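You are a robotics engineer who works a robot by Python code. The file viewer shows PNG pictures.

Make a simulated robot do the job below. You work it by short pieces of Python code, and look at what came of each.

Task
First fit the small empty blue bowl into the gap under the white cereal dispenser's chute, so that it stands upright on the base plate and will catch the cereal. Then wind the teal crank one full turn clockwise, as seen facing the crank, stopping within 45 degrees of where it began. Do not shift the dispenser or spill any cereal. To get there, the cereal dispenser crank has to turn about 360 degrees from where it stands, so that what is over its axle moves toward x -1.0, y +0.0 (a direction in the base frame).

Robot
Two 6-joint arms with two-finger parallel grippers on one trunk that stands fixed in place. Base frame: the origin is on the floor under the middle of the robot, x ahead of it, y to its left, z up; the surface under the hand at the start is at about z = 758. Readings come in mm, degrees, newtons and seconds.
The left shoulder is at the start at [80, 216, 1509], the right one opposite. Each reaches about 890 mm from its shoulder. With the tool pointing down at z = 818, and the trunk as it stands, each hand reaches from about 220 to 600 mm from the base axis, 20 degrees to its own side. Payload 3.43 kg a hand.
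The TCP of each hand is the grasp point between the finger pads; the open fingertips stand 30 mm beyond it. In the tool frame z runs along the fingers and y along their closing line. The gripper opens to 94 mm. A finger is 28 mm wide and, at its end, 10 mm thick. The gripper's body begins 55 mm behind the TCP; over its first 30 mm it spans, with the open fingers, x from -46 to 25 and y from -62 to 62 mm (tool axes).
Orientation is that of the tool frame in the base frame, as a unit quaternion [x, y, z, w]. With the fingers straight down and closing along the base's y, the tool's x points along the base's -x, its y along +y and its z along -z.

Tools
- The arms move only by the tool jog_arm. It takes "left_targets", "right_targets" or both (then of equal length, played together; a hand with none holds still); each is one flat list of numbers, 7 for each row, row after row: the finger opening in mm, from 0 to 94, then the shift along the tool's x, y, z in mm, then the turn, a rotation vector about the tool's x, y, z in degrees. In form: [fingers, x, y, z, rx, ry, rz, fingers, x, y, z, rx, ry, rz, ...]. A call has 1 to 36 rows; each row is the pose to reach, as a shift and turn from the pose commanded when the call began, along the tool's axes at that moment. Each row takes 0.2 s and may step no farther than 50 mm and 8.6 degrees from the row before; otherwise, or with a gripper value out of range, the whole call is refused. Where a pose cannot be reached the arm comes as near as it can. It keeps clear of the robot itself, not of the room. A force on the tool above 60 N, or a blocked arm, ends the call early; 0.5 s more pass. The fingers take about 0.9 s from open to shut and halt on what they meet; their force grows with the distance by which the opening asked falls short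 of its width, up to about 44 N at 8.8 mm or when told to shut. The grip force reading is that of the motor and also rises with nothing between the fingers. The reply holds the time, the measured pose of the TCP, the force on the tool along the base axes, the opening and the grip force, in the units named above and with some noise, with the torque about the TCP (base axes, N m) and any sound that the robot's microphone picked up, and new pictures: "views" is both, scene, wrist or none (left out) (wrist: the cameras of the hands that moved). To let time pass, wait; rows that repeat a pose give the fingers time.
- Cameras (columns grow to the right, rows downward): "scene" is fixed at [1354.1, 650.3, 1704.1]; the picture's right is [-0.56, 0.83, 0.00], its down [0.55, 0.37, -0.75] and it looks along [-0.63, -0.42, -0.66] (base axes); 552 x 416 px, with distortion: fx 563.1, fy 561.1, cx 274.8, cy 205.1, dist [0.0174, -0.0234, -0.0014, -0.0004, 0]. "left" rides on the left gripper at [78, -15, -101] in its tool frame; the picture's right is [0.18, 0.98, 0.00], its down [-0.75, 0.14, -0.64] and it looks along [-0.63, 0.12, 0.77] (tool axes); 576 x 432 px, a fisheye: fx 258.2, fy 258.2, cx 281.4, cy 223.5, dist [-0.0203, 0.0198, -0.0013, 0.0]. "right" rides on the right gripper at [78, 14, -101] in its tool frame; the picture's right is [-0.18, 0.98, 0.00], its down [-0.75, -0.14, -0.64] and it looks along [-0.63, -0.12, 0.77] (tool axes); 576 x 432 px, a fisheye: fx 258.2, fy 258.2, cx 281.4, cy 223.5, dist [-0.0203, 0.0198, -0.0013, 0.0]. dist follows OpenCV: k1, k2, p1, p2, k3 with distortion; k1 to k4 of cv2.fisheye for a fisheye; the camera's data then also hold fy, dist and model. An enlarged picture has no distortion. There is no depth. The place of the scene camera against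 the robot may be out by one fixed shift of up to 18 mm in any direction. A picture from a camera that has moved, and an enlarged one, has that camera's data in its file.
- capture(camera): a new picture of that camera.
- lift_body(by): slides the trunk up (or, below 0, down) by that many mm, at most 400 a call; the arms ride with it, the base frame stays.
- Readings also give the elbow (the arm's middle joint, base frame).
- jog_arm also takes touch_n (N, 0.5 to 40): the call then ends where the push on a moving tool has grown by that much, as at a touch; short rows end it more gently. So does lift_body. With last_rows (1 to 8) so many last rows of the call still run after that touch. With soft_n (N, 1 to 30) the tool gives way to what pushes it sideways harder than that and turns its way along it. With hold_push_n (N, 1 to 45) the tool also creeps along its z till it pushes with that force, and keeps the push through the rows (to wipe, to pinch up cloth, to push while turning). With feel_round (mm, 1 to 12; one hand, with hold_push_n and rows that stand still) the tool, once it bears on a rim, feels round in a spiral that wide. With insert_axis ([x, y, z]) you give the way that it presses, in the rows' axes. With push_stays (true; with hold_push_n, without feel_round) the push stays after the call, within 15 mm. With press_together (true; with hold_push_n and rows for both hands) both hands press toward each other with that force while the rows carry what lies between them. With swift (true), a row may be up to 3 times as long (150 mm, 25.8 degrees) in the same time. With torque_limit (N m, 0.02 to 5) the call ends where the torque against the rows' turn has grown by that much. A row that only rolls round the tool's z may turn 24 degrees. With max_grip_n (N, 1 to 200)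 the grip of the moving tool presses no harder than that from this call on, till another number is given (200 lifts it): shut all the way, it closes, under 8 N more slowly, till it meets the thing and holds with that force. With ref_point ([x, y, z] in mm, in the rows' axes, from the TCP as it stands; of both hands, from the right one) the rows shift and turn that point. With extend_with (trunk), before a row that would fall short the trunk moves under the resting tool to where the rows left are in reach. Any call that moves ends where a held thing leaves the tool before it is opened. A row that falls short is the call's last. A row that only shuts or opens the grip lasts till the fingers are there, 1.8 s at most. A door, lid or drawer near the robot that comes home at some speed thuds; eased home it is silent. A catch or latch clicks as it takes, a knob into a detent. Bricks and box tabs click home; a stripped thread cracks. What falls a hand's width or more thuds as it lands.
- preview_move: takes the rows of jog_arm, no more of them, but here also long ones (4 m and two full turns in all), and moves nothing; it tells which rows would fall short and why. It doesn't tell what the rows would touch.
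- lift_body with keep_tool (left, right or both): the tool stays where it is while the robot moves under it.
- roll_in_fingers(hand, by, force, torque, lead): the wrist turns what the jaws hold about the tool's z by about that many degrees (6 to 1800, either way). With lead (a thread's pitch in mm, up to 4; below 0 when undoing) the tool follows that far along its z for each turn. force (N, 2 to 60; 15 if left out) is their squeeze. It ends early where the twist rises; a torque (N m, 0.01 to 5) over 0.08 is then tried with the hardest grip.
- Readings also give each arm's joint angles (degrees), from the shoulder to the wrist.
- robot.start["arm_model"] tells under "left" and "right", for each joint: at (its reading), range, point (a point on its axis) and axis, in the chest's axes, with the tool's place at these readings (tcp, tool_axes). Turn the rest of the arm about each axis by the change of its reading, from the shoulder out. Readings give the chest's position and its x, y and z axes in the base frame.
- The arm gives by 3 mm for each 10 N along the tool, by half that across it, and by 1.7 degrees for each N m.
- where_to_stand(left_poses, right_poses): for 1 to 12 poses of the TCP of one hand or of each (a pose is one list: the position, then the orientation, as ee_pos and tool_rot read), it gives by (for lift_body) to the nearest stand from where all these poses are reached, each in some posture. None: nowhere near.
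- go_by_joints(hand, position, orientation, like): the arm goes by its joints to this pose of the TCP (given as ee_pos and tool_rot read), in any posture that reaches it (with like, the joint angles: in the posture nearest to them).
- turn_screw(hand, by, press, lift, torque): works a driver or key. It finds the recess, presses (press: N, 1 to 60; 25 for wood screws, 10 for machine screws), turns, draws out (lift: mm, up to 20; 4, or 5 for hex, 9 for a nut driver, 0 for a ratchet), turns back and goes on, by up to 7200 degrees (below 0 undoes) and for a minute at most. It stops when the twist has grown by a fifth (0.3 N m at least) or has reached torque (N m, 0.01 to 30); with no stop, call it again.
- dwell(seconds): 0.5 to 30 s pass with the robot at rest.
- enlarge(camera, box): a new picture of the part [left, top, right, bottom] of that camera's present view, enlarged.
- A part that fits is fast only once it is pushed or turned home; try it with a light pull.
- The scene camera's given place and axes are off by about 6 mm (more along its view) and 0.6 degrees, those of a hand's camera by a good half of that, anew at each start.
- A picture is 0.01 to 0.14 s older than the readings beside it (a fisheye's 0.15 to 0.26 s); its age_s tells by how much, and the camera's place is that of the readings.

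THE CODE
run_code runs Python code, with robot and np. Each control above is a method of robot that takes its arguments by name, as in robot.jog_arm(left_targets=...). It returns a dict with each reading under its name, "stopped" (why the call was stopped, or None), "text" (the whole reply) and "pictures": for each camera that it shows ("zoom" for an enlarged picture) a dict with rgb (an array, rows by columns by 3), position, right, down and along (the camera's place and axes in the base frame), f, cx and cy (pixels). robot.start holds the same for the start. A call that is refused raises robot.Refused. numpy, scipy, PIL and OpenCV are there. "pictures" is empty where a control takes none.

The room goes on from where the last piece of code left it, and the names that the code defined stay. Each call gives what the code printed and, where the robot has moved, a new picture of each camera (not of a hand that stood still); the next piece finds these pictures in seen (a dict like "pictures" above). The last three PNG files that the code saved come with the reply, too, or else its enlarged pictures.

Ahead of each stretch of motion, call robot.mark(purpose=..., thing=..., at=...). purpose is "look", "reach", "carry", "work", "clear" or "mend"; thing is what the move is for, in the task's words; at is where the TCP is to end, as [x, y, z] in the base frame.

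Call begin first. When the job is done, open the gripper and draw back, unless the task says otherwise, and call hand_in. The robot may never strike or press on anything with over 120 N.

Request:
begin()

```text
The code runs in /workdir/runs/start0.
clock: 0.0
left_ee_pos: [518.4, 372.4, 1071.2]
left_tool_rot: [-0.001, 1.0, 0.0, -0.001]
left_contact_force: [-0.1, 0.1, -0.3]
left_wrist_torque: [-0.01, -0.02, 0.0]
left_gripper_width: 94.0
left_grip_force: 0.0
left_joint angles: [19.6, 20.3, 0.0, 93.7, 0.0, -114.0, -19.5]
left_elbow: [230.9, 266.7, 1179.6]
right_ee_pos: [621.7, -142.5, 1090.5]
right_tool_rot: [0.0, 1.0, 0.0, 0.0]
right_contact_force: [-0.6, 0.1, 0.5]
right_wrist_torque: [0.04, -0.03, 0.01]
right_gripper_width: 94.1
right_grip_force: 0.1
right_joint angles: [-7.7, 34.1, 0.0, 74.6, 0.0, -108.7, 7.7]
right_elbow: [312.0, -183.3, 1229.3]
trunk travel left (down, up): [-840.0, 0.0]
chest position: [0.2, 0.1, 1507.7]
chest axes: [[1.0, 0.0, -0.0003], [0.0, 1.0, -0.0001], [0.0003, 0.0001, 1.0]]
at 0 s; pictures: scene, right, left
```

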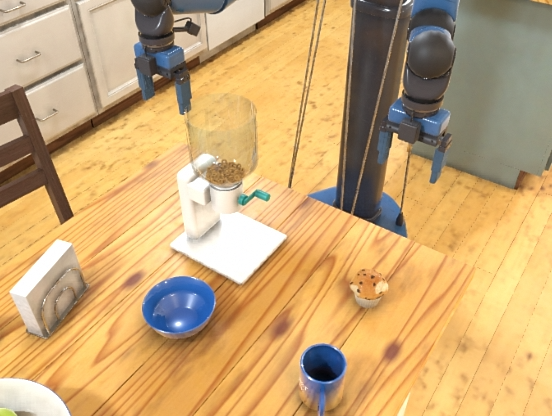

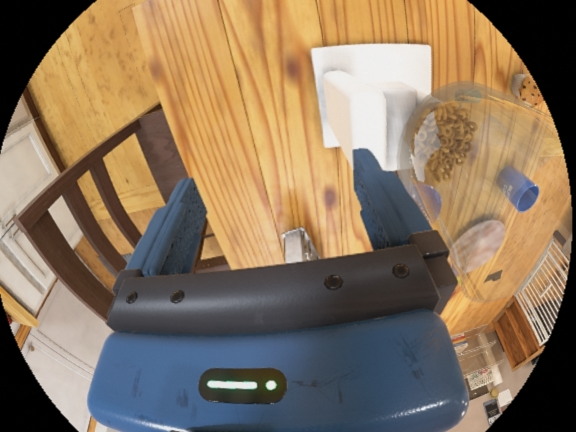

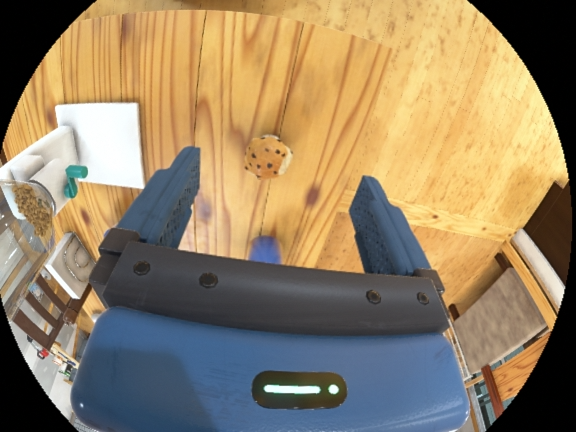

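```python
import numpy as np, json
from PIL import Image
S=robot.start
print({k:(v if k not in('pictures','text') else '...') for k,v in S.items()})
for k,p in S['pictures'].items():
    print(k,{a:b for a,b in p.items() if a!='rgb'})
z1=robot.enlarge(camera='scene',box=[140,80,320,300])
z2=robot.enlarge(camera='scene',box=[125,260,235,350])
z3=robot.enlarge(camera='scene',box=[190,160,290,240])
for z in (z1,z2,z3):
    print({a:b for a,b in z['pictures']['zoom'].items() if a!='rgb'}, z['pictures']['zoom']['rgb'].shape)
```

```text
{'stopped': None, 'text': '...', 'clock': 0.0, 'left_ee_pos': [518.4, 372.4, 1071.2], 'left_tool_rot': [-0.001, 1.0, 0.0, -0.001], 'left_contact_force': [-0.1, 0.1, -0.3], 'left_wrist_torque': [-0.01, -0.02, 0.0], 'left_gripper_width': 94.0, 'left_grip_force': 0.0, 'left_joint angles': [19.6, 20.3, 0.0, 93.7, 0.0, -114.0, -19.5], 'left_elbow': [230.9, 266.7, 1179.6], 'right_ee_pos': [621.7, -142.5, 1090.5], 'right_tool_rot': [0.0, 1.0, 0.0, 0.0], 'right_contact_force': [-0.6, 0.1, 0.5], 'right_wrist_torque': [0.04, -0.03, 0.01], 'right_gripper_width': 94.1, 'right_grip_force': 0.1, 'right_joint angles': [-7.7, 34.1, 0.0, 74.6, 0.0, -108.7, 7.7], 'right_elbow': [312.0, -183.3, 1229.3], 'trunk travel left (down, up)': [-840.0, 0.0], 'chest position': [0.2, 0.1, 1507.7], 'chest axes': [[1.0, 0.0, -0.0003], [0.0, 1.0, -0.0001], [0.0003, 0.0001, 1.0]], 'pictures': '...', 'arm_model': {'left': {'at': [19.55, 20.27, 0.0, 93.7, 0.0, -113.97, -19.55], 'range': [[-107.0, 107.0], [-66.0, 124.0], [0.0, 0.0], [2.0, 147.0], [-164.0, 164.0], [-115.0, 115.0], [-172.0, 172.0]], 'point': [[79.6, 215.5, 102.1], [79.6, 215.6, 0.2], [115.1, 228.2, -101.7], [230.7, 269.2, -326.9], [332.4, 305.3, -319.4], [518.3, 371.3, -231.6], [518.3, 371.3, -301.6]], 'axis': [[-0.0003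, -0.0001, 1.0], [0.3346, -0.9423, 0.0], [0.0, 0.0, 0.0], [0.3346, -0.9423, 0.0], [-0.861, -0.3058, -0.4065], [0.3347, -0.9423, 0.0], [-0.0003, -0.0001, 1.0]], 'slides': [False, False, False, False, False, False, False], 'tcp': [518.4, 371.4, -436.6], 'tool_axes': [[-1.0, 0.0, -0.0003], [0.0, 1.0, 0.0001], [0.0003, 0.0001, -1.0]]}, 'right': {'at': [-7.68, 34.06, 0.0, 74.6, 0.01, -108.65, 7.72], 'range': [[-107.0, 107.0], [-66.0, 124.0], [0.0, 0.0], [2.0, 147.0], [-164.0, 164.0], [-115.0, 115.0], [-172.0, 172.0]], 'point': [[79.6, -215.7, 102.1], [79.6, -215.7, 0.2], [139.9, -207.6, -89.8], [311.2, -184.5, -279.3], [418.3, -170.0, -281.8], [621.1, -142.7, -212.7], [621.1, -142.7, -282.7]], 'axis': [[0.0003, 0.0001, -1.0], [0.1336, -0.991, 0.0], [0.0, 0.0, 0.0], [0.1336, -0.991, 0.0], [0.9389, 0.1266, 0.3202], [0.1337, -0.991, -0.0002], [0.0003, 0.0002, -1.0]], 'slides': [False, False, False, False, False, False, False], 'tcp': [621.1, -142.7, -417.7], 'tool_axes': [[-1.0, 0.0006, -0.0003], [0.0006, 1.0, 0.0002], [0.0003, 0.0002, -1.0]]}}}
scene {'position': array([1354.1,  650.3, 1704.1]), 'right': array([-0.5581,  0.8298,  0.    ]), 'down': array([ 0.5455,  0.3669, -0.7535]), 'along': array([-0.6252, -0.4205, -0.6574]), 'f': 563.1, 'cx': 274.8, 'cy': 205.1, 'fy': 561.1, 'dist': array([ 0.0174, -0.0234, -0.0014, -0.0004,  0.    ]), 'model': 'radial', 'age_s': 0.025}
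right {'position': array([ 543.4, -128.3, 1189.6]), 'right': array([ 0.1847,  0.9828, -0.    ]), 'down': array([ 0.7535, -0.1416,  0.6421]), 'along': array([ 0.6311, -0.1187, -0.7667]), 'f': 258.2, 'cx': 281.4, 'cy': 223.5, 'fy': 258.2, 'dist': array([-0.0203,  0.0198, -0.0013,  0.    ]), 'model': 'fisheye', 'age_s': 0.208}
left {'position': array([ 441.3,  357.2, 1171.5]), 'right': array([-1.840e-01,  9.829e-01, -5.000e-04]), 'down': array([0.7539, 0.1415, 0.6416]), 'along': array([ 0.6307,  0.1177, -0.7671]), 'f': 258.2, 'cx': 281.4, 'cy': 223.5, 'fy': 258.2, 'dist': array([-0.0203,  0.0198, -0.0013,  0.    ]), 'model': 'fisheye', 'age_s': 0.181}
{'position': array([1354.1,  650.3, 1704.1]), 'right': array([-0.5581,  0.8298,  0.    ]), 'down': array([ 0.5455,  0.3669, -0.7535]), 'along': array([-0.6252, -0.4205, -0.6574]), 'f': 1064.9, 'cx': 360.5, 'cy': 237.0, 'age_s': 0.025} (417, 552, 3)
{'position': array([1354.1,  650.3, 1704.1]), 'right': array([-0.5581,  0.8298,  0.    ]), 'down': array([ 0.5455,  0.3669, -0.7535]), 'along': array([-0.6252, -0.4205, -0.6574]), 'f': 2600.4, 'cx': 713.2, 'cy': -254.5, 'age_s': 0.025} (417, 552, 3)
{'position': array([1354.1,  650.3, 1704.1]), 'right': array([-0.5581,  0.8298,  0.    ]), 'down': array([ 0.5455,  0.3669, -0.7535]), 'along': array([-0.6252, -0.4205, -0.6574]), 'f': 2927.1, 'cx': 456.8, 'cy': 235.1, 'age_s': 0.025} (417, 552, 3)
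at 0 s; pictures: 002_zoom.png, 003_zoom.png, 004_zoom.png
```

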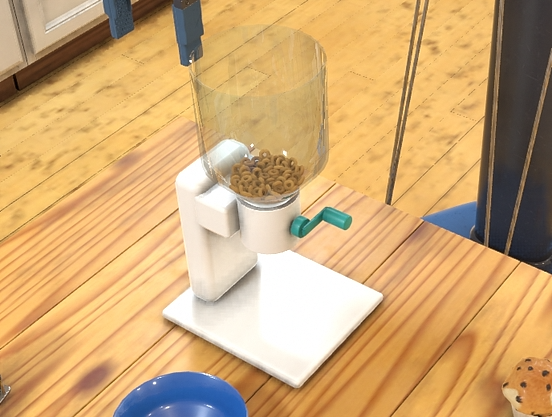

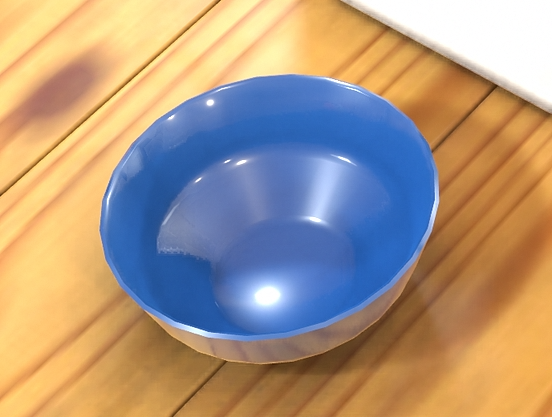

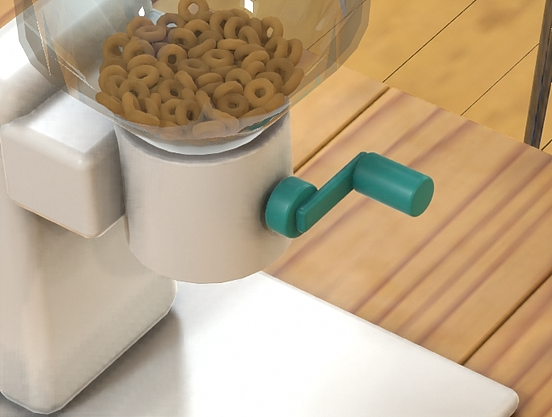

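```python
zl1=robot.enlarge(camera='left',box=[0,90,170,260])
zl2=robot.enlarge(camera='left',box=[35,140,115,220])
zr1=robot.enlarge(camera='right',box=[290,20,520,230])
for z in (zl1,zl2,zr1):
    print({a:b for a,b in z['pictures']['zoom'].items() if a!='rgb'}, z['pictures']['zoom']['rgb'].shape)
```

```text
{'position': array([ 441.3,  357.2, 1171.5]), 'right': array([-1.840e-01,  9.829e-01, -5.000e-04]), 'down': array([0.7539, 0.1415, 0.6416]), 'along': array([ 0.6307,  0.1177, -0.7671]), 'f': 240.4, 'cx': 515.5, 'cy': 515.5, 'age_s': 0.181} (576, 576, 3)
{'position': array([ 441.3,  357.2, 1171.5]), 'right': array([-1.840e-01,  9.829e-01, -5.000e-04]), 'down': array([0.7539, 0.1415, 0.6416]), 'along': array([ 0.6307,  0.1177, -0.7671]), 'f': 770.0, 'cx': 1158.8, 'cy': 490.4, 'age_s': 0.181} (576, 576, 3)
{'position': array([ 543.4, -128.3, 1189.6]), 'right': array([ 0.1847,  0.9828, -0.    ]), 'down': array([ 0.7535, -0.1416,  0.6421]), 'along': array([ 0.6311, -0.1187, -0.7667]), 'f': 264.1, 'cx': 9.5, 'cy': 566.1, 'age_s': 0.208} (576, 576, 3)
at 0 s; pictures: 005_zoom.png, 006_zoom.png, 007_zoom.png
```

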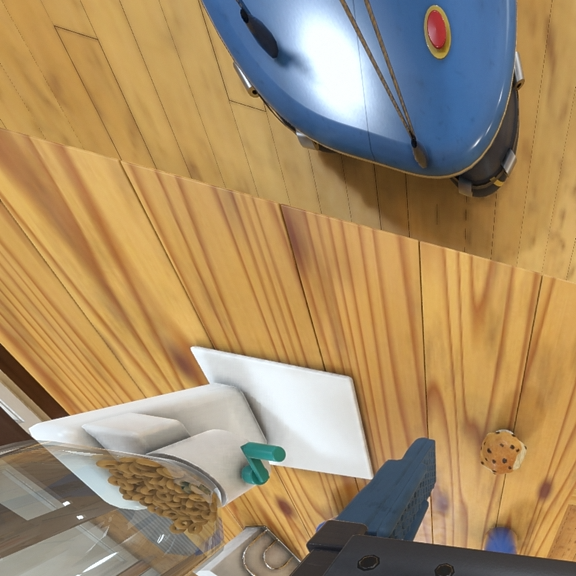

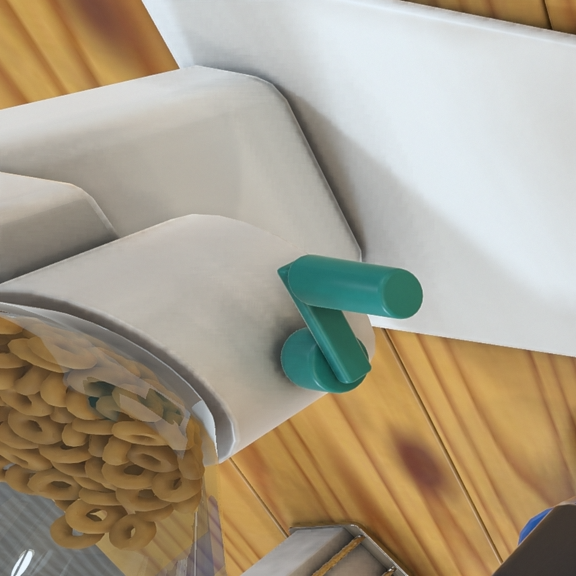

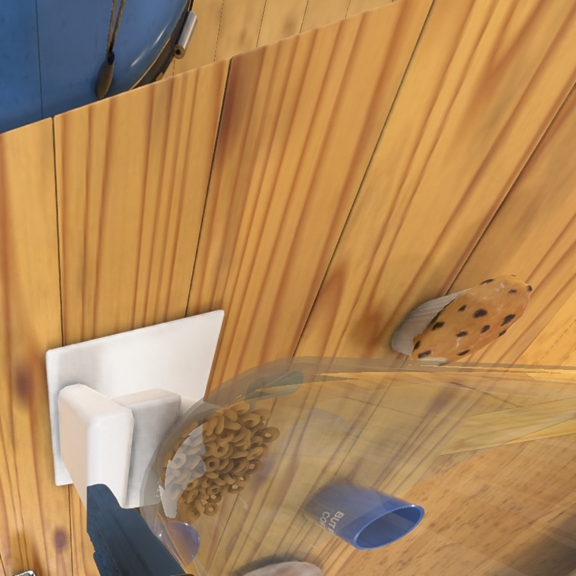

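```python
import cv2
from scipy.spatial.transform import Rotation as Rot
def P(z): return z['pictures']['zoom']
def ray(p,u,v):
    if p.get('model')=='fisheye':
        K=np.array([[p['f'],0,p['cx']],[0,p['fy'],p['cy']],[0,0,1.]])
        x,y=cv2.fisheye.undistortPoints(np.array([[[u,v]]],float),K,np.array(p['dist'],float))[0,0]
    elif p.get('model')=='radial':
        K=np.array([[p['f'],0,p['cx']],[0,p['fy'],p['cy']],[0,0,1.]])
        x,y=cv2.undistortPoints(np.array([[[u,v]]],float),K,np.array(p['dist'],float))[0,0]
    else:
        x,y=(u-p['cx'])/p['f'],(v-p['cy'])/p['f']
    d=np.array(p['along'])+x*np.array(p['right'])+y*np.array(p['down'])
    return np.array(p['position'],float),d/np.linalg.norm(d)
def proj(p,X):
    X=np.atleast_2d(np.array(X,float))-np.array(p['position'])
    c=np.stack([X@np.array(p['right']),X@np.array(p['down']),X@np.array(p['along'])],1)
    if p.get('model')=='fisheye':
        r=np.hypot(c[:,0],c[:,1]);th=np.arctan2(r,c[:,2]);k=p['dist']
        td=th*(1+k[0]*th**2+k[1]*th**4+k[2]*th**6+k[3]*th**8)
        return np.stack([p['cx']+p['f']*td*c[:,0]/r,p['cy']+p['fy']*td*c[:,1]/r],1)
    if p.get('model')=='radial':
        K=np.array([[p['f'],0,p['cx']],[0,p['fy'],p['cy']],[0,0,1.]])
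        return cv2.projectPoints(c,np.zeros(3),np.zeros(3),K,np.array(p['dist'],float))[0][:,0]
    return np.stack([p['cx']+p['f']*c[:,0]/c[:,2],p['cy']+p['f']*c[:,1]/c[:,2]],1)
def tri(*obs):
    A=np.zeros((3,3));b=np.zeros(3);R=[]
    for p,u,v in obs:
        o,d=ray(p,u,v);M=np.eye(3)-np.outer(d,d);A+=M;b+=M@o;R.append((o,M))
    X=np.linalg.solve(A,b)
    return X.round(1),[round(float(np.linalg.norm(M@(X-o))),1) for o,M in R]
def onz(p,u,v,z):
    o,d=ray(p,u,v);return (o+d*(z-o[2])/d[2]).round(1)
print('-x+y',tri((P(z1),383,294),(P(zl1),352,377),(P(zr1),223,310)), tri((P(zl1),352,377),(P(zr1),223,310)))
print('+x+y',tri((P(z1),298,381),(P(zl1),372,477)))
print('+x-y',tri((P(z1),164,312),(P(zr1),55,485)))
print('-x-y',tri((P(zl1),191,347),(P(zr1),47,350)))
print('handle end',tri((P(z3),422,196),(P(zl2),402,293)))
print('arm tip corner',tri((P(z3),361,152),(P(zl2),279,269)))
print('arm hub end',tri((P(z3),302,222),(P(zl2),357,375)))
print('muffin',tri((S['pictures']['scene'],369,282),(P(zl1),503,451),(P(zr1),475,320)))
```

```text
-x+y (array([552.1, 130.8, 767. ]), [13.4, 3.9, 12.1]) (array([559. , 125.7, 755.5]), [0.0, 0.0])
+x+y (array([721.1, 136.7, 778.2]), [1.7, 1.7])
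+x-y (array([723.6, -79.3, 770.8]), [10.7, 10.7])
-x-y (array([558. , -82.9, 762.6]), [1.2, 1.2])
handle end (array([602.8, 127.1, 927.8]), [1.0, 1.0])
arm tip corner (array([598.4,  94.1, 932. ]), [0.2, 0.2])
arm hub end (array([642.4,  95.2, 926.5]), [0.9, 0.9])
muffin (array([608.6, 371.2, 808.5]), [12.7, 3.4, 10.2])
at 0 s; pictures: none, as the robot has not moved
```

```python
def zoom_at(cam,X,half,pic=None):
    pic=pic or robot.capture(camera=cam)['pictures'][cam]
    u,v=proj(pic,X)[0]
    h,w=pic['rgb'].shape[:2]
    b=[max(0,u-half),max(0,v-half),min(w,u+half),min(h,v+half)]
    return P(robot.enlarge(camera=cam,box=[int(round(x)) for x in b]))
def save(name,*ims):
    H=max(i.shape[0] for i in ims)
    Image.fromarray(np.hstack([np.pad(i,((0,H-i.shape[0]),(0,0),(0,0))) for i in ims])).save(name)
sA=P(robot.enlarge(camera='scene',box=[160,190,295,290]))
lA=P(robot.enlarge(camera='left',box=[45,90,160,200]))
rA=P(robot.enlarge(camera='right',box=[300,30,440,165]))
```

```text
at 0 s; pictures: 008_zoom.png, 009_zoom.png, 010_zoom.png
```

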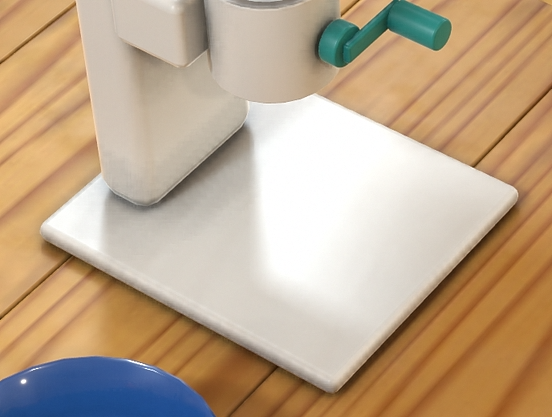

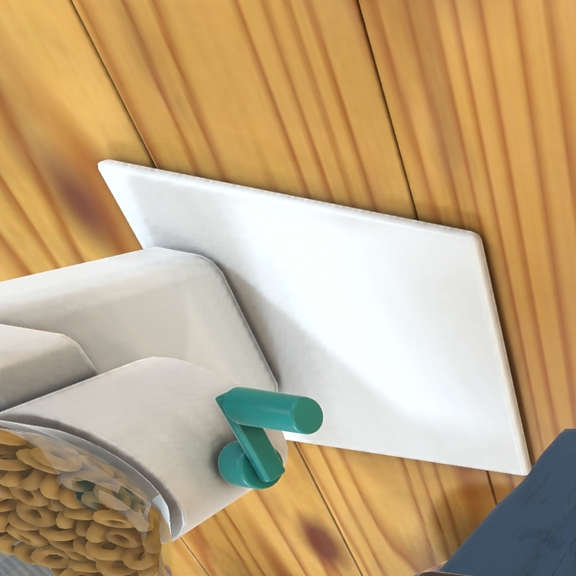

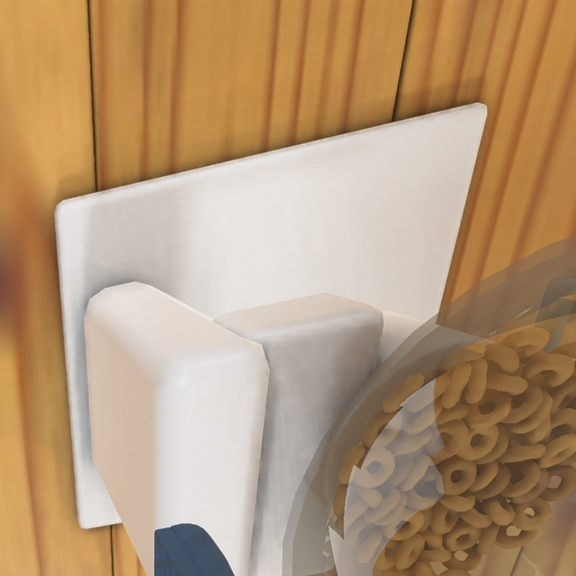

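```python
def ortho(p,z,x0=380,x1=1080,y0=-330,y1=520,s=1.0):
    xs=np.arange(x0,x1,s);ys=np.arange(y0,y1,s)
    X,Y=np.meshgrid(xs,ys,indexing='ij')
    pts=np.stack([X.ravel(),Y.ravel(),np.full(X.size,z)],1)
    uv=proj(p,pts).reshape(X.shape+(2,)).astype(np.float32)
    return cv2.remap(np.ascontiguousarray(p['rgb']),uv[...,0],uv[...,1],cv2.INTER_LINEAR)
sc=S['pictures']['scene'];lc=S['pictures']['left'];rc=S['pictures']['right']
save('o_s.png',ortho(sc,758));save('o_l.png',ortho(lc,758));save('o_r.png',ortho(rc,758))
```

```text
at 0 s; pictures: o_s.png, o_l.png, o_r.png
```

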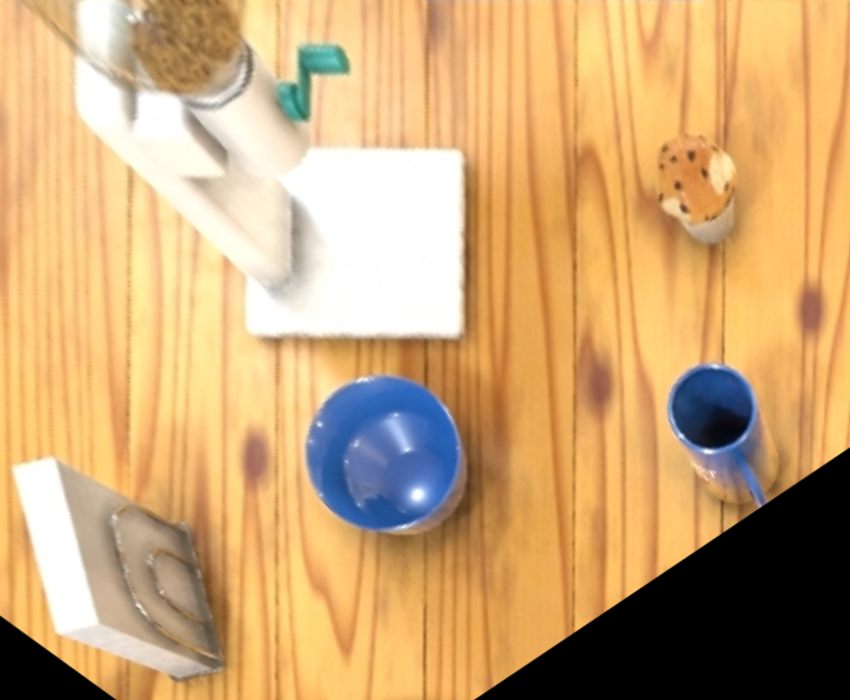

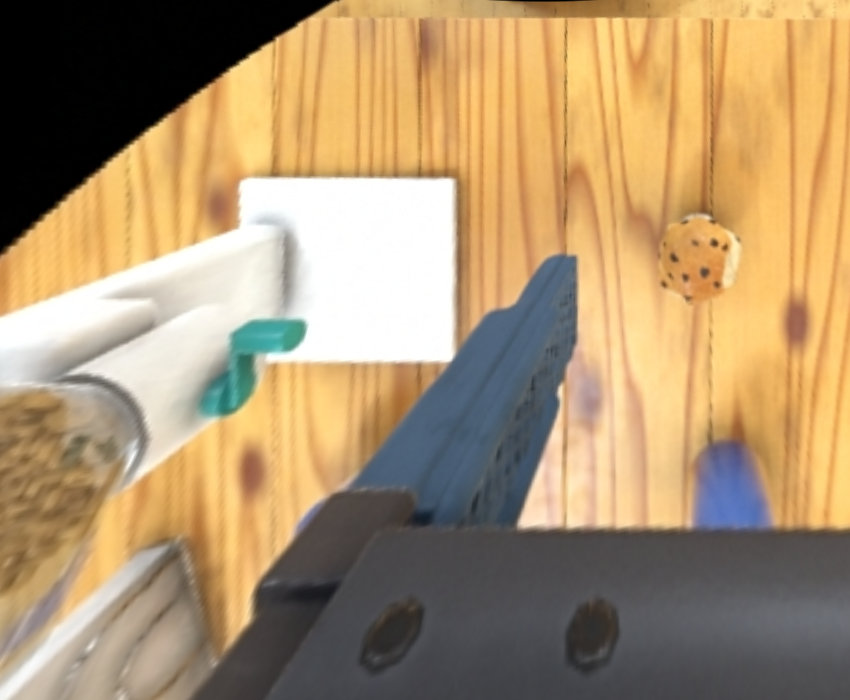

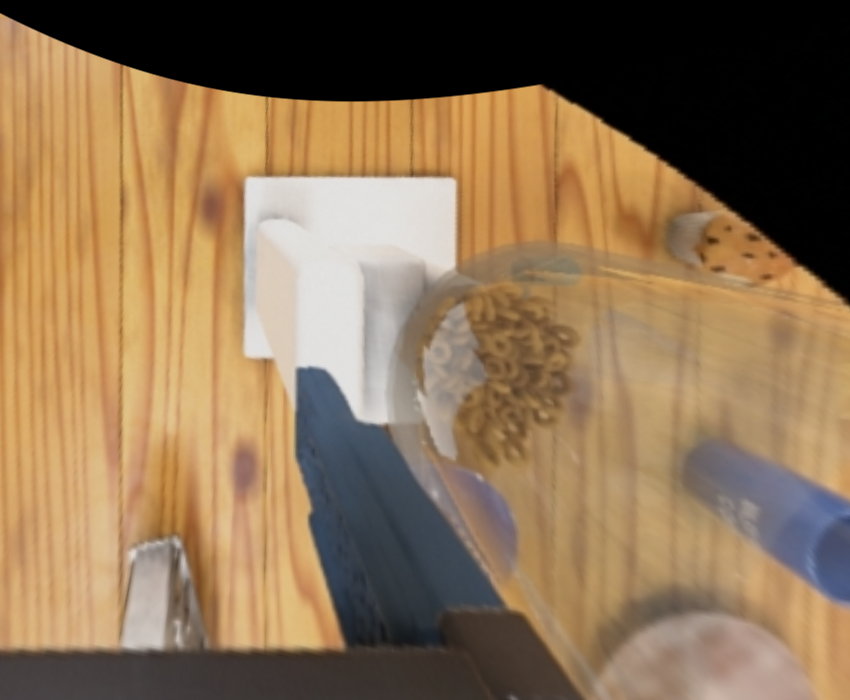

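```python
gL=P(robot.enlarge(camera='scene',box=[360,85,480,190]))
gR=P(robot.enlarge(camera='scene',box=[110,10,230,120]))
gW=P(robot.enlarge(camera='scene',box=[340,0,520,190]))
```

```text
at 0 s; pictures: 011_zoom.png, 012_zoom.png, 013_zoom.png
```

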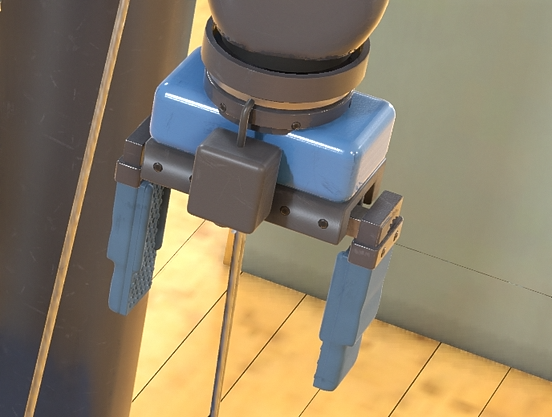

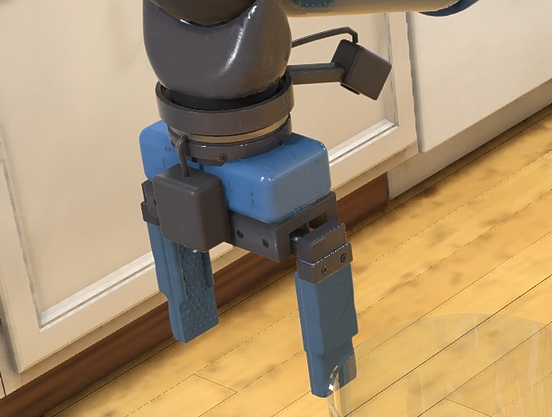

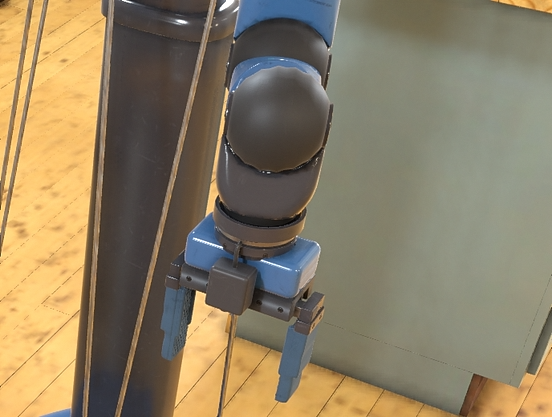

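```python
from scipy.optimize import least_squares
def corr(p,c):
    # correction in the camera's own axes: shift c[:3] mm, turn c[3:] deg
    q=dict(p);A=np.stack([p['right'],p['down'],p['along']],1)
    B=A@Rot.from_rotvec(np.radians(c[3:])).as_matrix()
    q['position']=np.array(p['position'])+A@c[:3];q['right'],q['down'],q['along']=B.T
    return q
def fo(p,c,r): return tuple(proj(p,[380+r,-330+c,758])[0])
OBS={ # name: [(cam,pic,u,v,sigma_mm)]
'c_mp':[('s',sA,517,194,1.5),('l',lA,481,234,1.5),('r',rA,486,104,1.5)],
'c_pp':[('s',sA,335,384,1.5),('l',lA,528,474,1.5)],
'c_pm':[('s',sA,41,229,1.5),('r',rA,79,528,1.5)],
'c_mm':[('l',lA,99,162,1.5),('r',rA,57,202,1.5)],
'hend':[('s',P(z3),422,196,.5),('l',P(zl2),402,293,.5)],
'armtip':[('s',P(z3),361,152,.7),('l',P(zl2),279,269,.7)],
'armhub':[('s',P(z3),302,222,1.5),('l',P(zl2),357,375,1.5)],
'K1':[('s',sc,*fo(sc,256,458),2),('l',lc,*fo(lc,252,471),2),('r',rc,*fo(rc,245,467),2)],
'K2':[('s',sc,*fo(sc,811,307),2),('l',lc,*fo(lc,796,321),2)],
'K3':[('l',lc,*fo(lc,218,203),2),('r',rc,*fo(rc,212,203),2)],
'K4':[('s',sc,*fo(sc,597,380),3),('l',lc,*fo(lc,588,394),3)],
'K5':[('s',sc,*fo(sc,437,22),3),('l',lc,*fo(lc,428,45),3)],
}
FIX=[('s',gL,127,316,[532.4,325.4,1041.2]),('s',gL,332,391,[532.4,429.4,1041.2]),
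('s',gR,186,343,[635.7,-189.5,1060.5]),('s',gR,219,322,[607.7,-189.5,1060.5]),('s',gR,325,398,[635.7,-85.5,1060.5]),('s',gR,357,377,[607.7,-85.5,1060.5])]
def bundle(OBS):
    names=list(OBS)
    X0=np.concatenate([np.zeros(18)]+[tri(*[(o[1],o[2],o[3]) for o in OBS[n]])[0] for n in names]+[[758.]])
    def res(x):
        C=dict(s=x[:6],l=x[6:12],r=x[12:18]);r=[]
        r+=list(C['s']/np.array([10,10,10,.4,.4,.4]))+list(C['l']/np.array([2,2,2.5,.22,.22,.22]))+list(C['r']/np.array([2,2,2.5,.22,.22,.22]))
        r.append((x[-1]-758)/3)
        for i,n in enumerate(names):
            X=x[18+3*i:21+3*i]
            if n[0]=='K': r.append((X[2]-x[-1])/0.3)
            for c,p,u,v,s in OBS[n]:
                o,d=ray(corr(p,C[c]),u,v);r+=list(np.cross(d,X-o)/s)
        for c,p,u,v,X in FIX:
            o,d=ray(corr(p,C[c]),u,v);r+=list(np.cross(d,np.array(X)-o)/1.2)
        return np.array(r)
    sol=least_squares(res,X0);x=sol.x
    sd=np.sqrt(np.diag(np.linalg.inv(sol.jac.T@sol.jac)))
    C=dict(s=x[:6],l=x[6:12],r=x[12:18])
    print('cost',sol.cost,'table',x[-1].round(1),{k:v.round(2) for k,v in C.items()})
    PT={n:x[18+3*i:21+3*i] for i,n in enumerate(names)}
    for i,n in enumerate(names):
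        print(n,PT[n].round(1),sd[18+3*i:21+3*i].round(1),[round(float(np.linalg.norm(np.cross(ray(corr(p,C[c]),u,v)[1],PT[n]-ray(corr(p,C[c]),u,v)[0]))),1) for c,p,u,v,s in OBS[n]])
    print('fix',[round(float(np.linalg.norm(np.cross(ray(corr(p,C[c]),u,v)[1],np.array(X)-ray(corr(p,C[c]),u,v)[0]))),1) for c,p,u,v,X in FIX])
    return C,PT
C,PT=bundle(OBS)
```

```text
cost 6.433166225081 table 753.9 {'s': array([-11.65,   4.67,   6.3 ,  -0.29,  -0.3 ,  -0.06]), 'l': array([ 0.57, -0.08,  0.51,  0.02,  0.02,  0.02]), 'r': array([ 1.56,  0.38, -0.65, -0.06,  0.18,  0.02])}
c_mp [559.  127.8 758.9] [1.7 1.5 2.3] [1.3, 1.3, 0.5]
c_pp [735.7 127.2 763.2] [1.8 1.7 2.5] [0.1, 0.1]
c_pm [736.3 -81.9 761.4] [1.8 1.9 2.5] [1.1, 1.1]
c_mm [558.5 -81.2 762.5] [1.9 2.1 3. ] [0.5, 0.5]
hend [612.7 112.8 912.8] [1.3 1.1 1.3] [0.1, 0.1]
armtip [607.9  78.7 917. ] [1.4 1.2 1.5] [0.0, 0.0]
armhub [653.3  81.3 912.9] [1.7 1.8 2. ] [0.4, 0.4]
K1 [854.  -81.2 753.8] [2.  2.  1.8] [1.4, 0.5, 1.9]
K2 [703.4 468.5 753.8] [2.3 1.9 1.8] [0.8, 0.8]
K3 [ 584.2 -115.2  753.9] [2.2 2.3 1.8] [0.1, 0.1]
K4 [776.8 257.6 753.9] [2.9 2.4 1.8] [0.3, 0.3]
K5 [424.5  97.4 753.9] [3.  2.8 1.8] [0.7, 0.8]
fix [0.6, 0.3, 0.4, 0.7, 0.7, 0.4]
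at 0 s; pictures: none, as the robot has not moved
```

```python
bz=corr(P(robot.enlarge(camera='scene',box=[135,272,223,342])),C['s'])
hz=corr(P(robot.enlarge(camera='scene',box=[160,88,290,218])),C['s'])
def up(im,k=2): return cv2.resize(np.ascontiguousarray(im),None,fx=k,fy=k,interpolation=cv2.INTER_CUBIC)
save('b.png',up(bz['rgb']));save('h.png',up(hz['rgb']));save('c.png',up(P(z3)['rgb']))
```

```text
at 0 s; pictures: b.png, h.png, c.png
```

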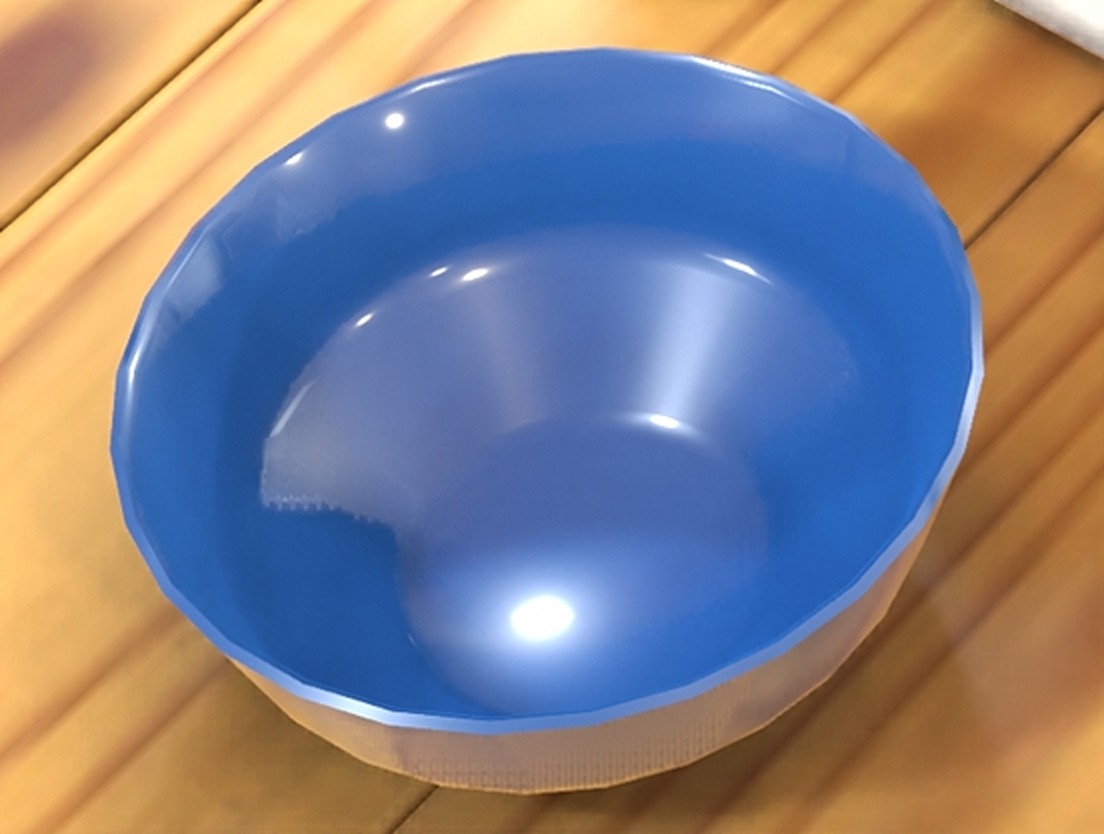

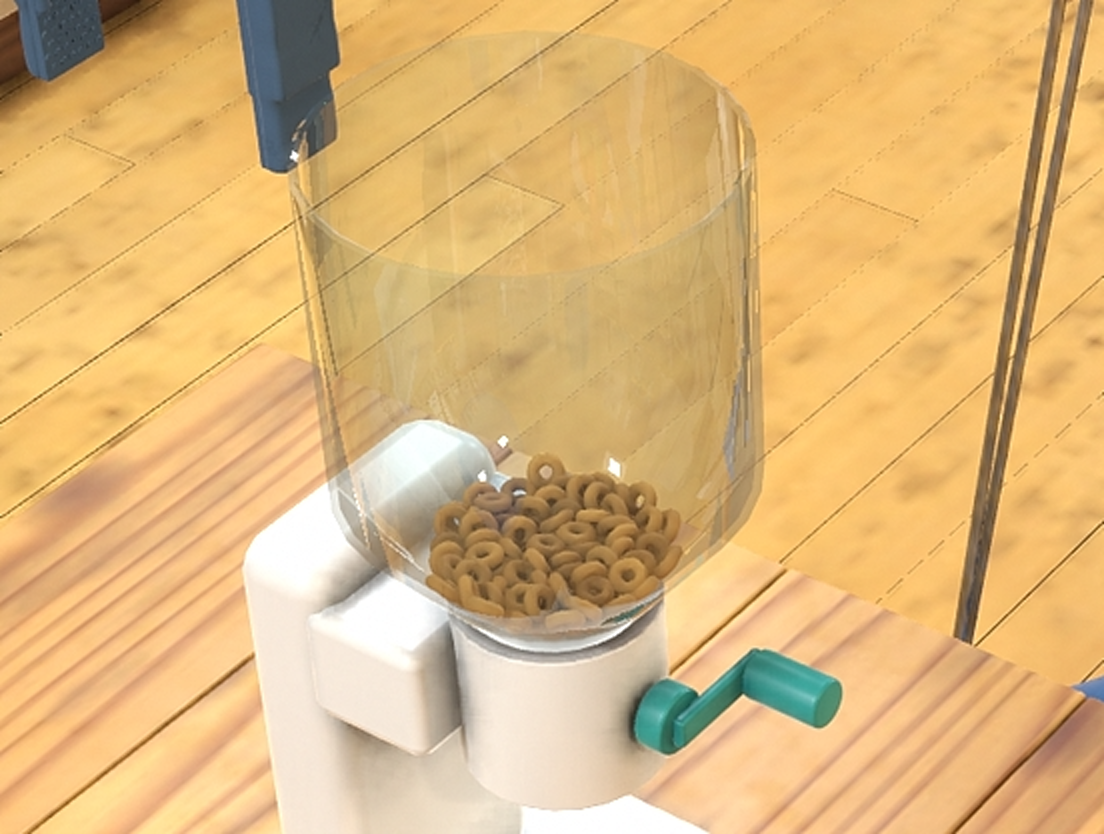

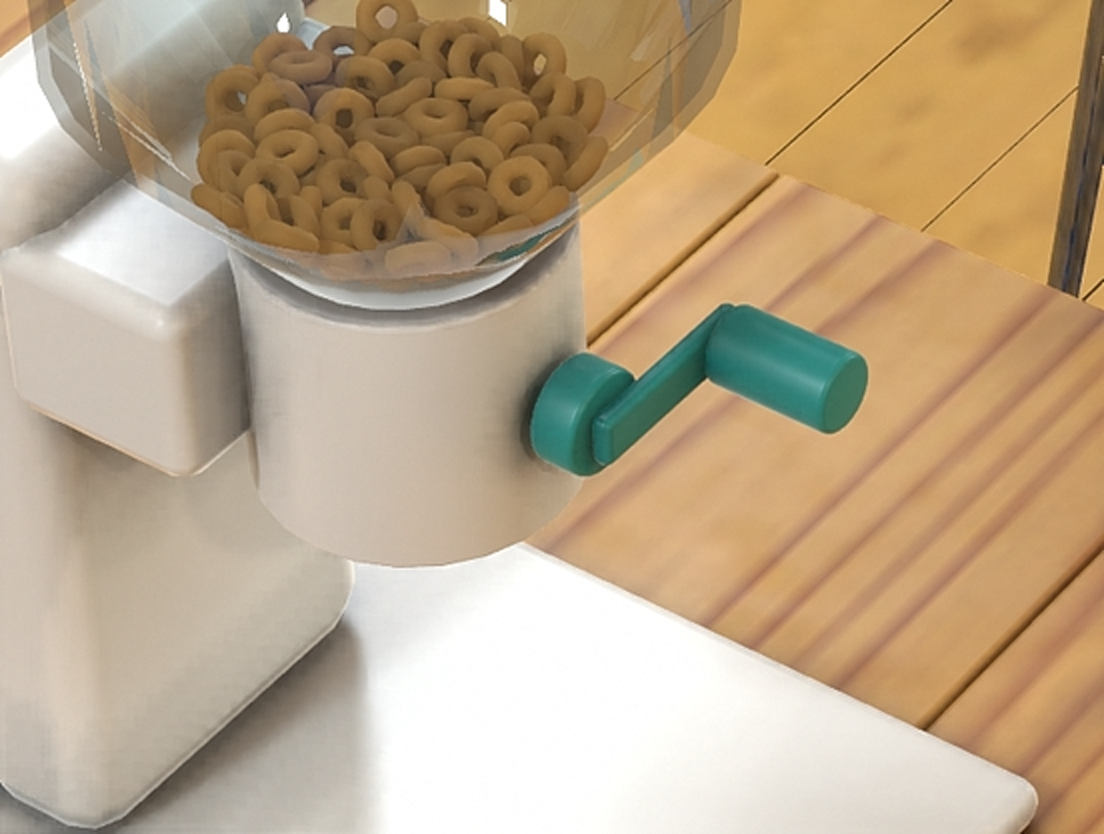

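```python
def h2(L): return [((u+.5)/2-.5,(v+.5)/2-.5) for u,v in L]
def onzf(p,u,v,z):
    o,d=ray(p,u,v);return (o+d*(z-o[2])/d[2])
rim=h2([(110,450),(117,372),(145,297),(193,227),(258,166),(333,115),(420,77),(512,54),(604,47),(695,55),(780,78),(856,117),(917,169),(959,232),(982,302),(984,378),(965,455),(925,529),(866,596),(790,653),(700,697),(602,724),(497,735),(394,727),(300,700),(220,655),(160,595),(123,525)])
crease=h2([(268,440),(300,385),(363,320),(475,273),(600,250),(738,265),(820,325),(858,385)])
floor=h2([(400,560),(425,495),(480,445),(540,420),(600,413),(663,422),(735,460),(768,530),(410,640)])
outer=h2([(295,722),(360,762),(438,786),(522,795),(608,789),(690,768),(768,730),(835,677),(885,615)])
def f(x):
    cx,cy,R,zr,Rc,zc,Rf,Ro=x;r=[]
    for L,rr,z,w in((rim,R,zr,1),(crease,Rc,zc,.4),(floor,Rf,760,.3),(outer,Ro,zc-1,.6)):
        r+=[w*(np.hypot(*(onzf(bz,u,v,z)[:2]-[cx,cy]))-rr) for u,v in L]
    return r
s=least_squares(f,[880,80,70,810,55,780,30,60]);print('bowl',s.x.round(1),s.cost)
# dispenser: axis x fixed at 647.5
c3=corr(P(z3),C['s']);l2=corr(P(zl2),C['l']);l1=corr(P(zl1),C['l']);r1=corr(P(zr1),C['r'])
bot=h2([(262,503),(280,528),(312,549),(360,563),(415,568),(470,562),(520,545),(560,518),(582,485)])
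top=h2([(240,283),(275,308),(330,326),(400,331),(470,320),(530,292),(570,255)])
botl=[(190,214),(220,215),(258,225),(373,330),(375,350)]
topl=[(0,300),(100,315),(170,350),(220,400),(238,435),(235,455)]
def f(x):
    cx,cy,R,z0,z1_=x;r=[]
    for p,L,z in((c3,bot,z0),(c3,top,z1_),(l2,botl,z0),(l2,topl,z1_)):
        r+=[(np.hypot(*(onzf(p,u,v,z)[:2]-[cx,cy]))-R) for u,v in L]
    return r
s=least_squares(f,[647,33,36,880,940]);print('body',s.x.round(1),s.cost,np.round(s.fun,1));body=s.x
htop=h2([(289,175),(315,228),(380,262),(470,279),(580,272),(680,240),(742,190),(757,140),(725,85),(650,48),(540,31),(440,42),(350,85)])
def f(x): return [(np.hypot(*(onzf(hz,u,v,x[1])[:2]-body[:2]))-x[0]) for u,v in htop]
s=least_squares(f,[70,1100]);print('hopper top',s.x.round(1),s.cost)
hlow=h2([(332,505),(345,540),(764,480),(752,515)])
def f(x): return [(np.hypot(*(onzf(hz,u,v,x[1])[:2]-body[:2]))-x[0]) for u,v in hlow]
s=least_squares(f,[70,1000]);print('hopper low',s.x.round(1),s.cost)
def ony(p,u,v,y):
    o,d=ray(p,u,v);return (o+d*(y-o[1])/d[1]).round(1)
sAc=corr(sA,C['s']);lAc=corr(lA,C['l'])
print('column foot',onz(sAc,160,202,764),onz(sAc,245,124,764),onz(sAc,108,190,764),onz(lAc,225,275,764),onz(lAc,277,383,764))
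print('muffin',tri((corr(sc,C['s']),369,280),(l1,503,451)))
```

```text
bowl [880.5  81.5  72.7 810.   53.4 779.4  32.   61.6] 1.4020773853196917
body [648.9  28.1  36.  880.4 944.7] 10.011871051291736 [-0.6 -0.1 -0.1 -0.6 -0.5  0.   0.5  0.7  0.2  1.3  0.9  0.2 -0.1  0.2
  0.4  1.1  0.9  0.9  1.2 -0.9 -1.  -2.7 -1.   0.7 -1.  -0.5 -0.1]
hopper top [  69.7 1116.4] 8.123583586460523
hopper low [ 69.6 993.4] 1.0174342495850606
column foot [683. -37. 764.] [604.  -37.5 764. ] [692.2 -68.2 764. ] [612.9 -38.8 764. ] [687.5 -39.6 764. ]
muffin (array([611.5, 367.2, 807.3]), [1.9, 1.9])
at 0 s; pictures: none, as the robot has not moved
```

```python
AM=S['arm_model']
def fk(side,q,chest=(0,0,1507.7)):
    m=AM[side];R=np.eye(3);t=np.zeros(3);pts=[]
    for i in range(7):
        p=np.array(m['point'][i]);a=np.array(m['axis'][i]);pts.append(R@p+t+chest)
        if i==2: continue
        Ri=Rot.from_rotvec(a/np.linalg.norm(a)*np.radians(q[i]-m['at'][i])).as_matrix()
        t=t+R@(p-Ri@p);R=R@Ri
    return R@np.array(m['tcp'])+t+chest,R@np.array(m['tool_axes']).T,np.array(pts)
def ik(side,p,R,q0,cz):
    idx=[0,1,3,4,5,6];rg=np.array(AM[side]['range'])[idx]
    def f(x):
        q=np.zeros(7);q[idx]=x;pp,RR,_=fk(side,q,np.array([0,0,cz]))
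        return np.r_[pp-p,200*Rot.from_matrix(RR@R.T).as_rotvec()]
    s=least_squares(f,np.clip(np.array(q0,float)[idx],rg[:,0]+.01,rg[:,1]-.01),bounds=(rg[:,0],rg[:,1]))
    q=np.zeros(7);q[idx]=s.x;return q,np.linalg.norm(s.fun)
def boxes(w):
    h=w/2;B=[]
    for s in(1,-1):
        for x,t,z0,z1_ in((14,10,10,30),(16,14,-35,10),(16,15,-62,-35)):
            B.append(([-x,min(s*h,s*(h+t)),z0],[x,max(s*h,s*(h+t)),z1_]))
    B+=[([-25,-48,-75],[25,48,-55]),([-25,-52,-105],[25,52,-75]),([-46,-19,-102],[-25,19,-62])]
    return B
def drawbox(im,p,T,R,lo,hi,k=2,col=(255,0,0)):
    c=np.array([[x,y,z] for x in(lo[0],hi[0]) for y in(lo[1],hi[1]) for z in(lo[2],hi[2])])@R.T+T
    uv=(proj(p,c)+.5)*k
    for i in range(8):
        for b in(1,2,4):
            if not i&b: cv2.line(im,tuple(uv[i].astype(int)),tuple(uv[i|b].astype(int)),col,1,cv2.LINE_AA)
def drawpts(im,p,X,k=2,col=(255,0,0),closed=True):
    uv=((proj(p,X)+.5)*k).astype(np.int32);cv2.polylines(im,[uv],closed,col,1,cv2.LINE_AA)
def circ(c,r,ax='z',n=60):
    t=np.linspace(0,2*np.pi,n)
    return np.array(c)+r*(np.stack([np.cos(t),np.sin(t),0*t],1) if ax=='z' else np.stack([np.cos(t),0*t,np.sin(t)],1))
for nm,g,side in(('gl.png',gL,'left'),('gr.png',gR,'right'),('gw.png',gW,'left')):
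    im=up(g['rgb']);T=np.array(S[side+'_ee_pos']);R=Rot.from_quat(S[side+'_tool_rot']).as_matrix();gc=corr(g,C['s'])
    for lo,hi in boxes(94): drawbox(im,gc,T,R,lo,hi)
    for z,r in((-135,36),(-170,40),(-205,42)): drawpts(im,gc,circ(T+R@[0,0,z],r),col=(0,255,0))
    drawbox(im,gc,T,R,[68,-3,-133],[108,37,-93],col=(255,255,0))
    save(nm,im)
```

```text
at 0 s; pictures: gl.png, gr.png, gw.png
```

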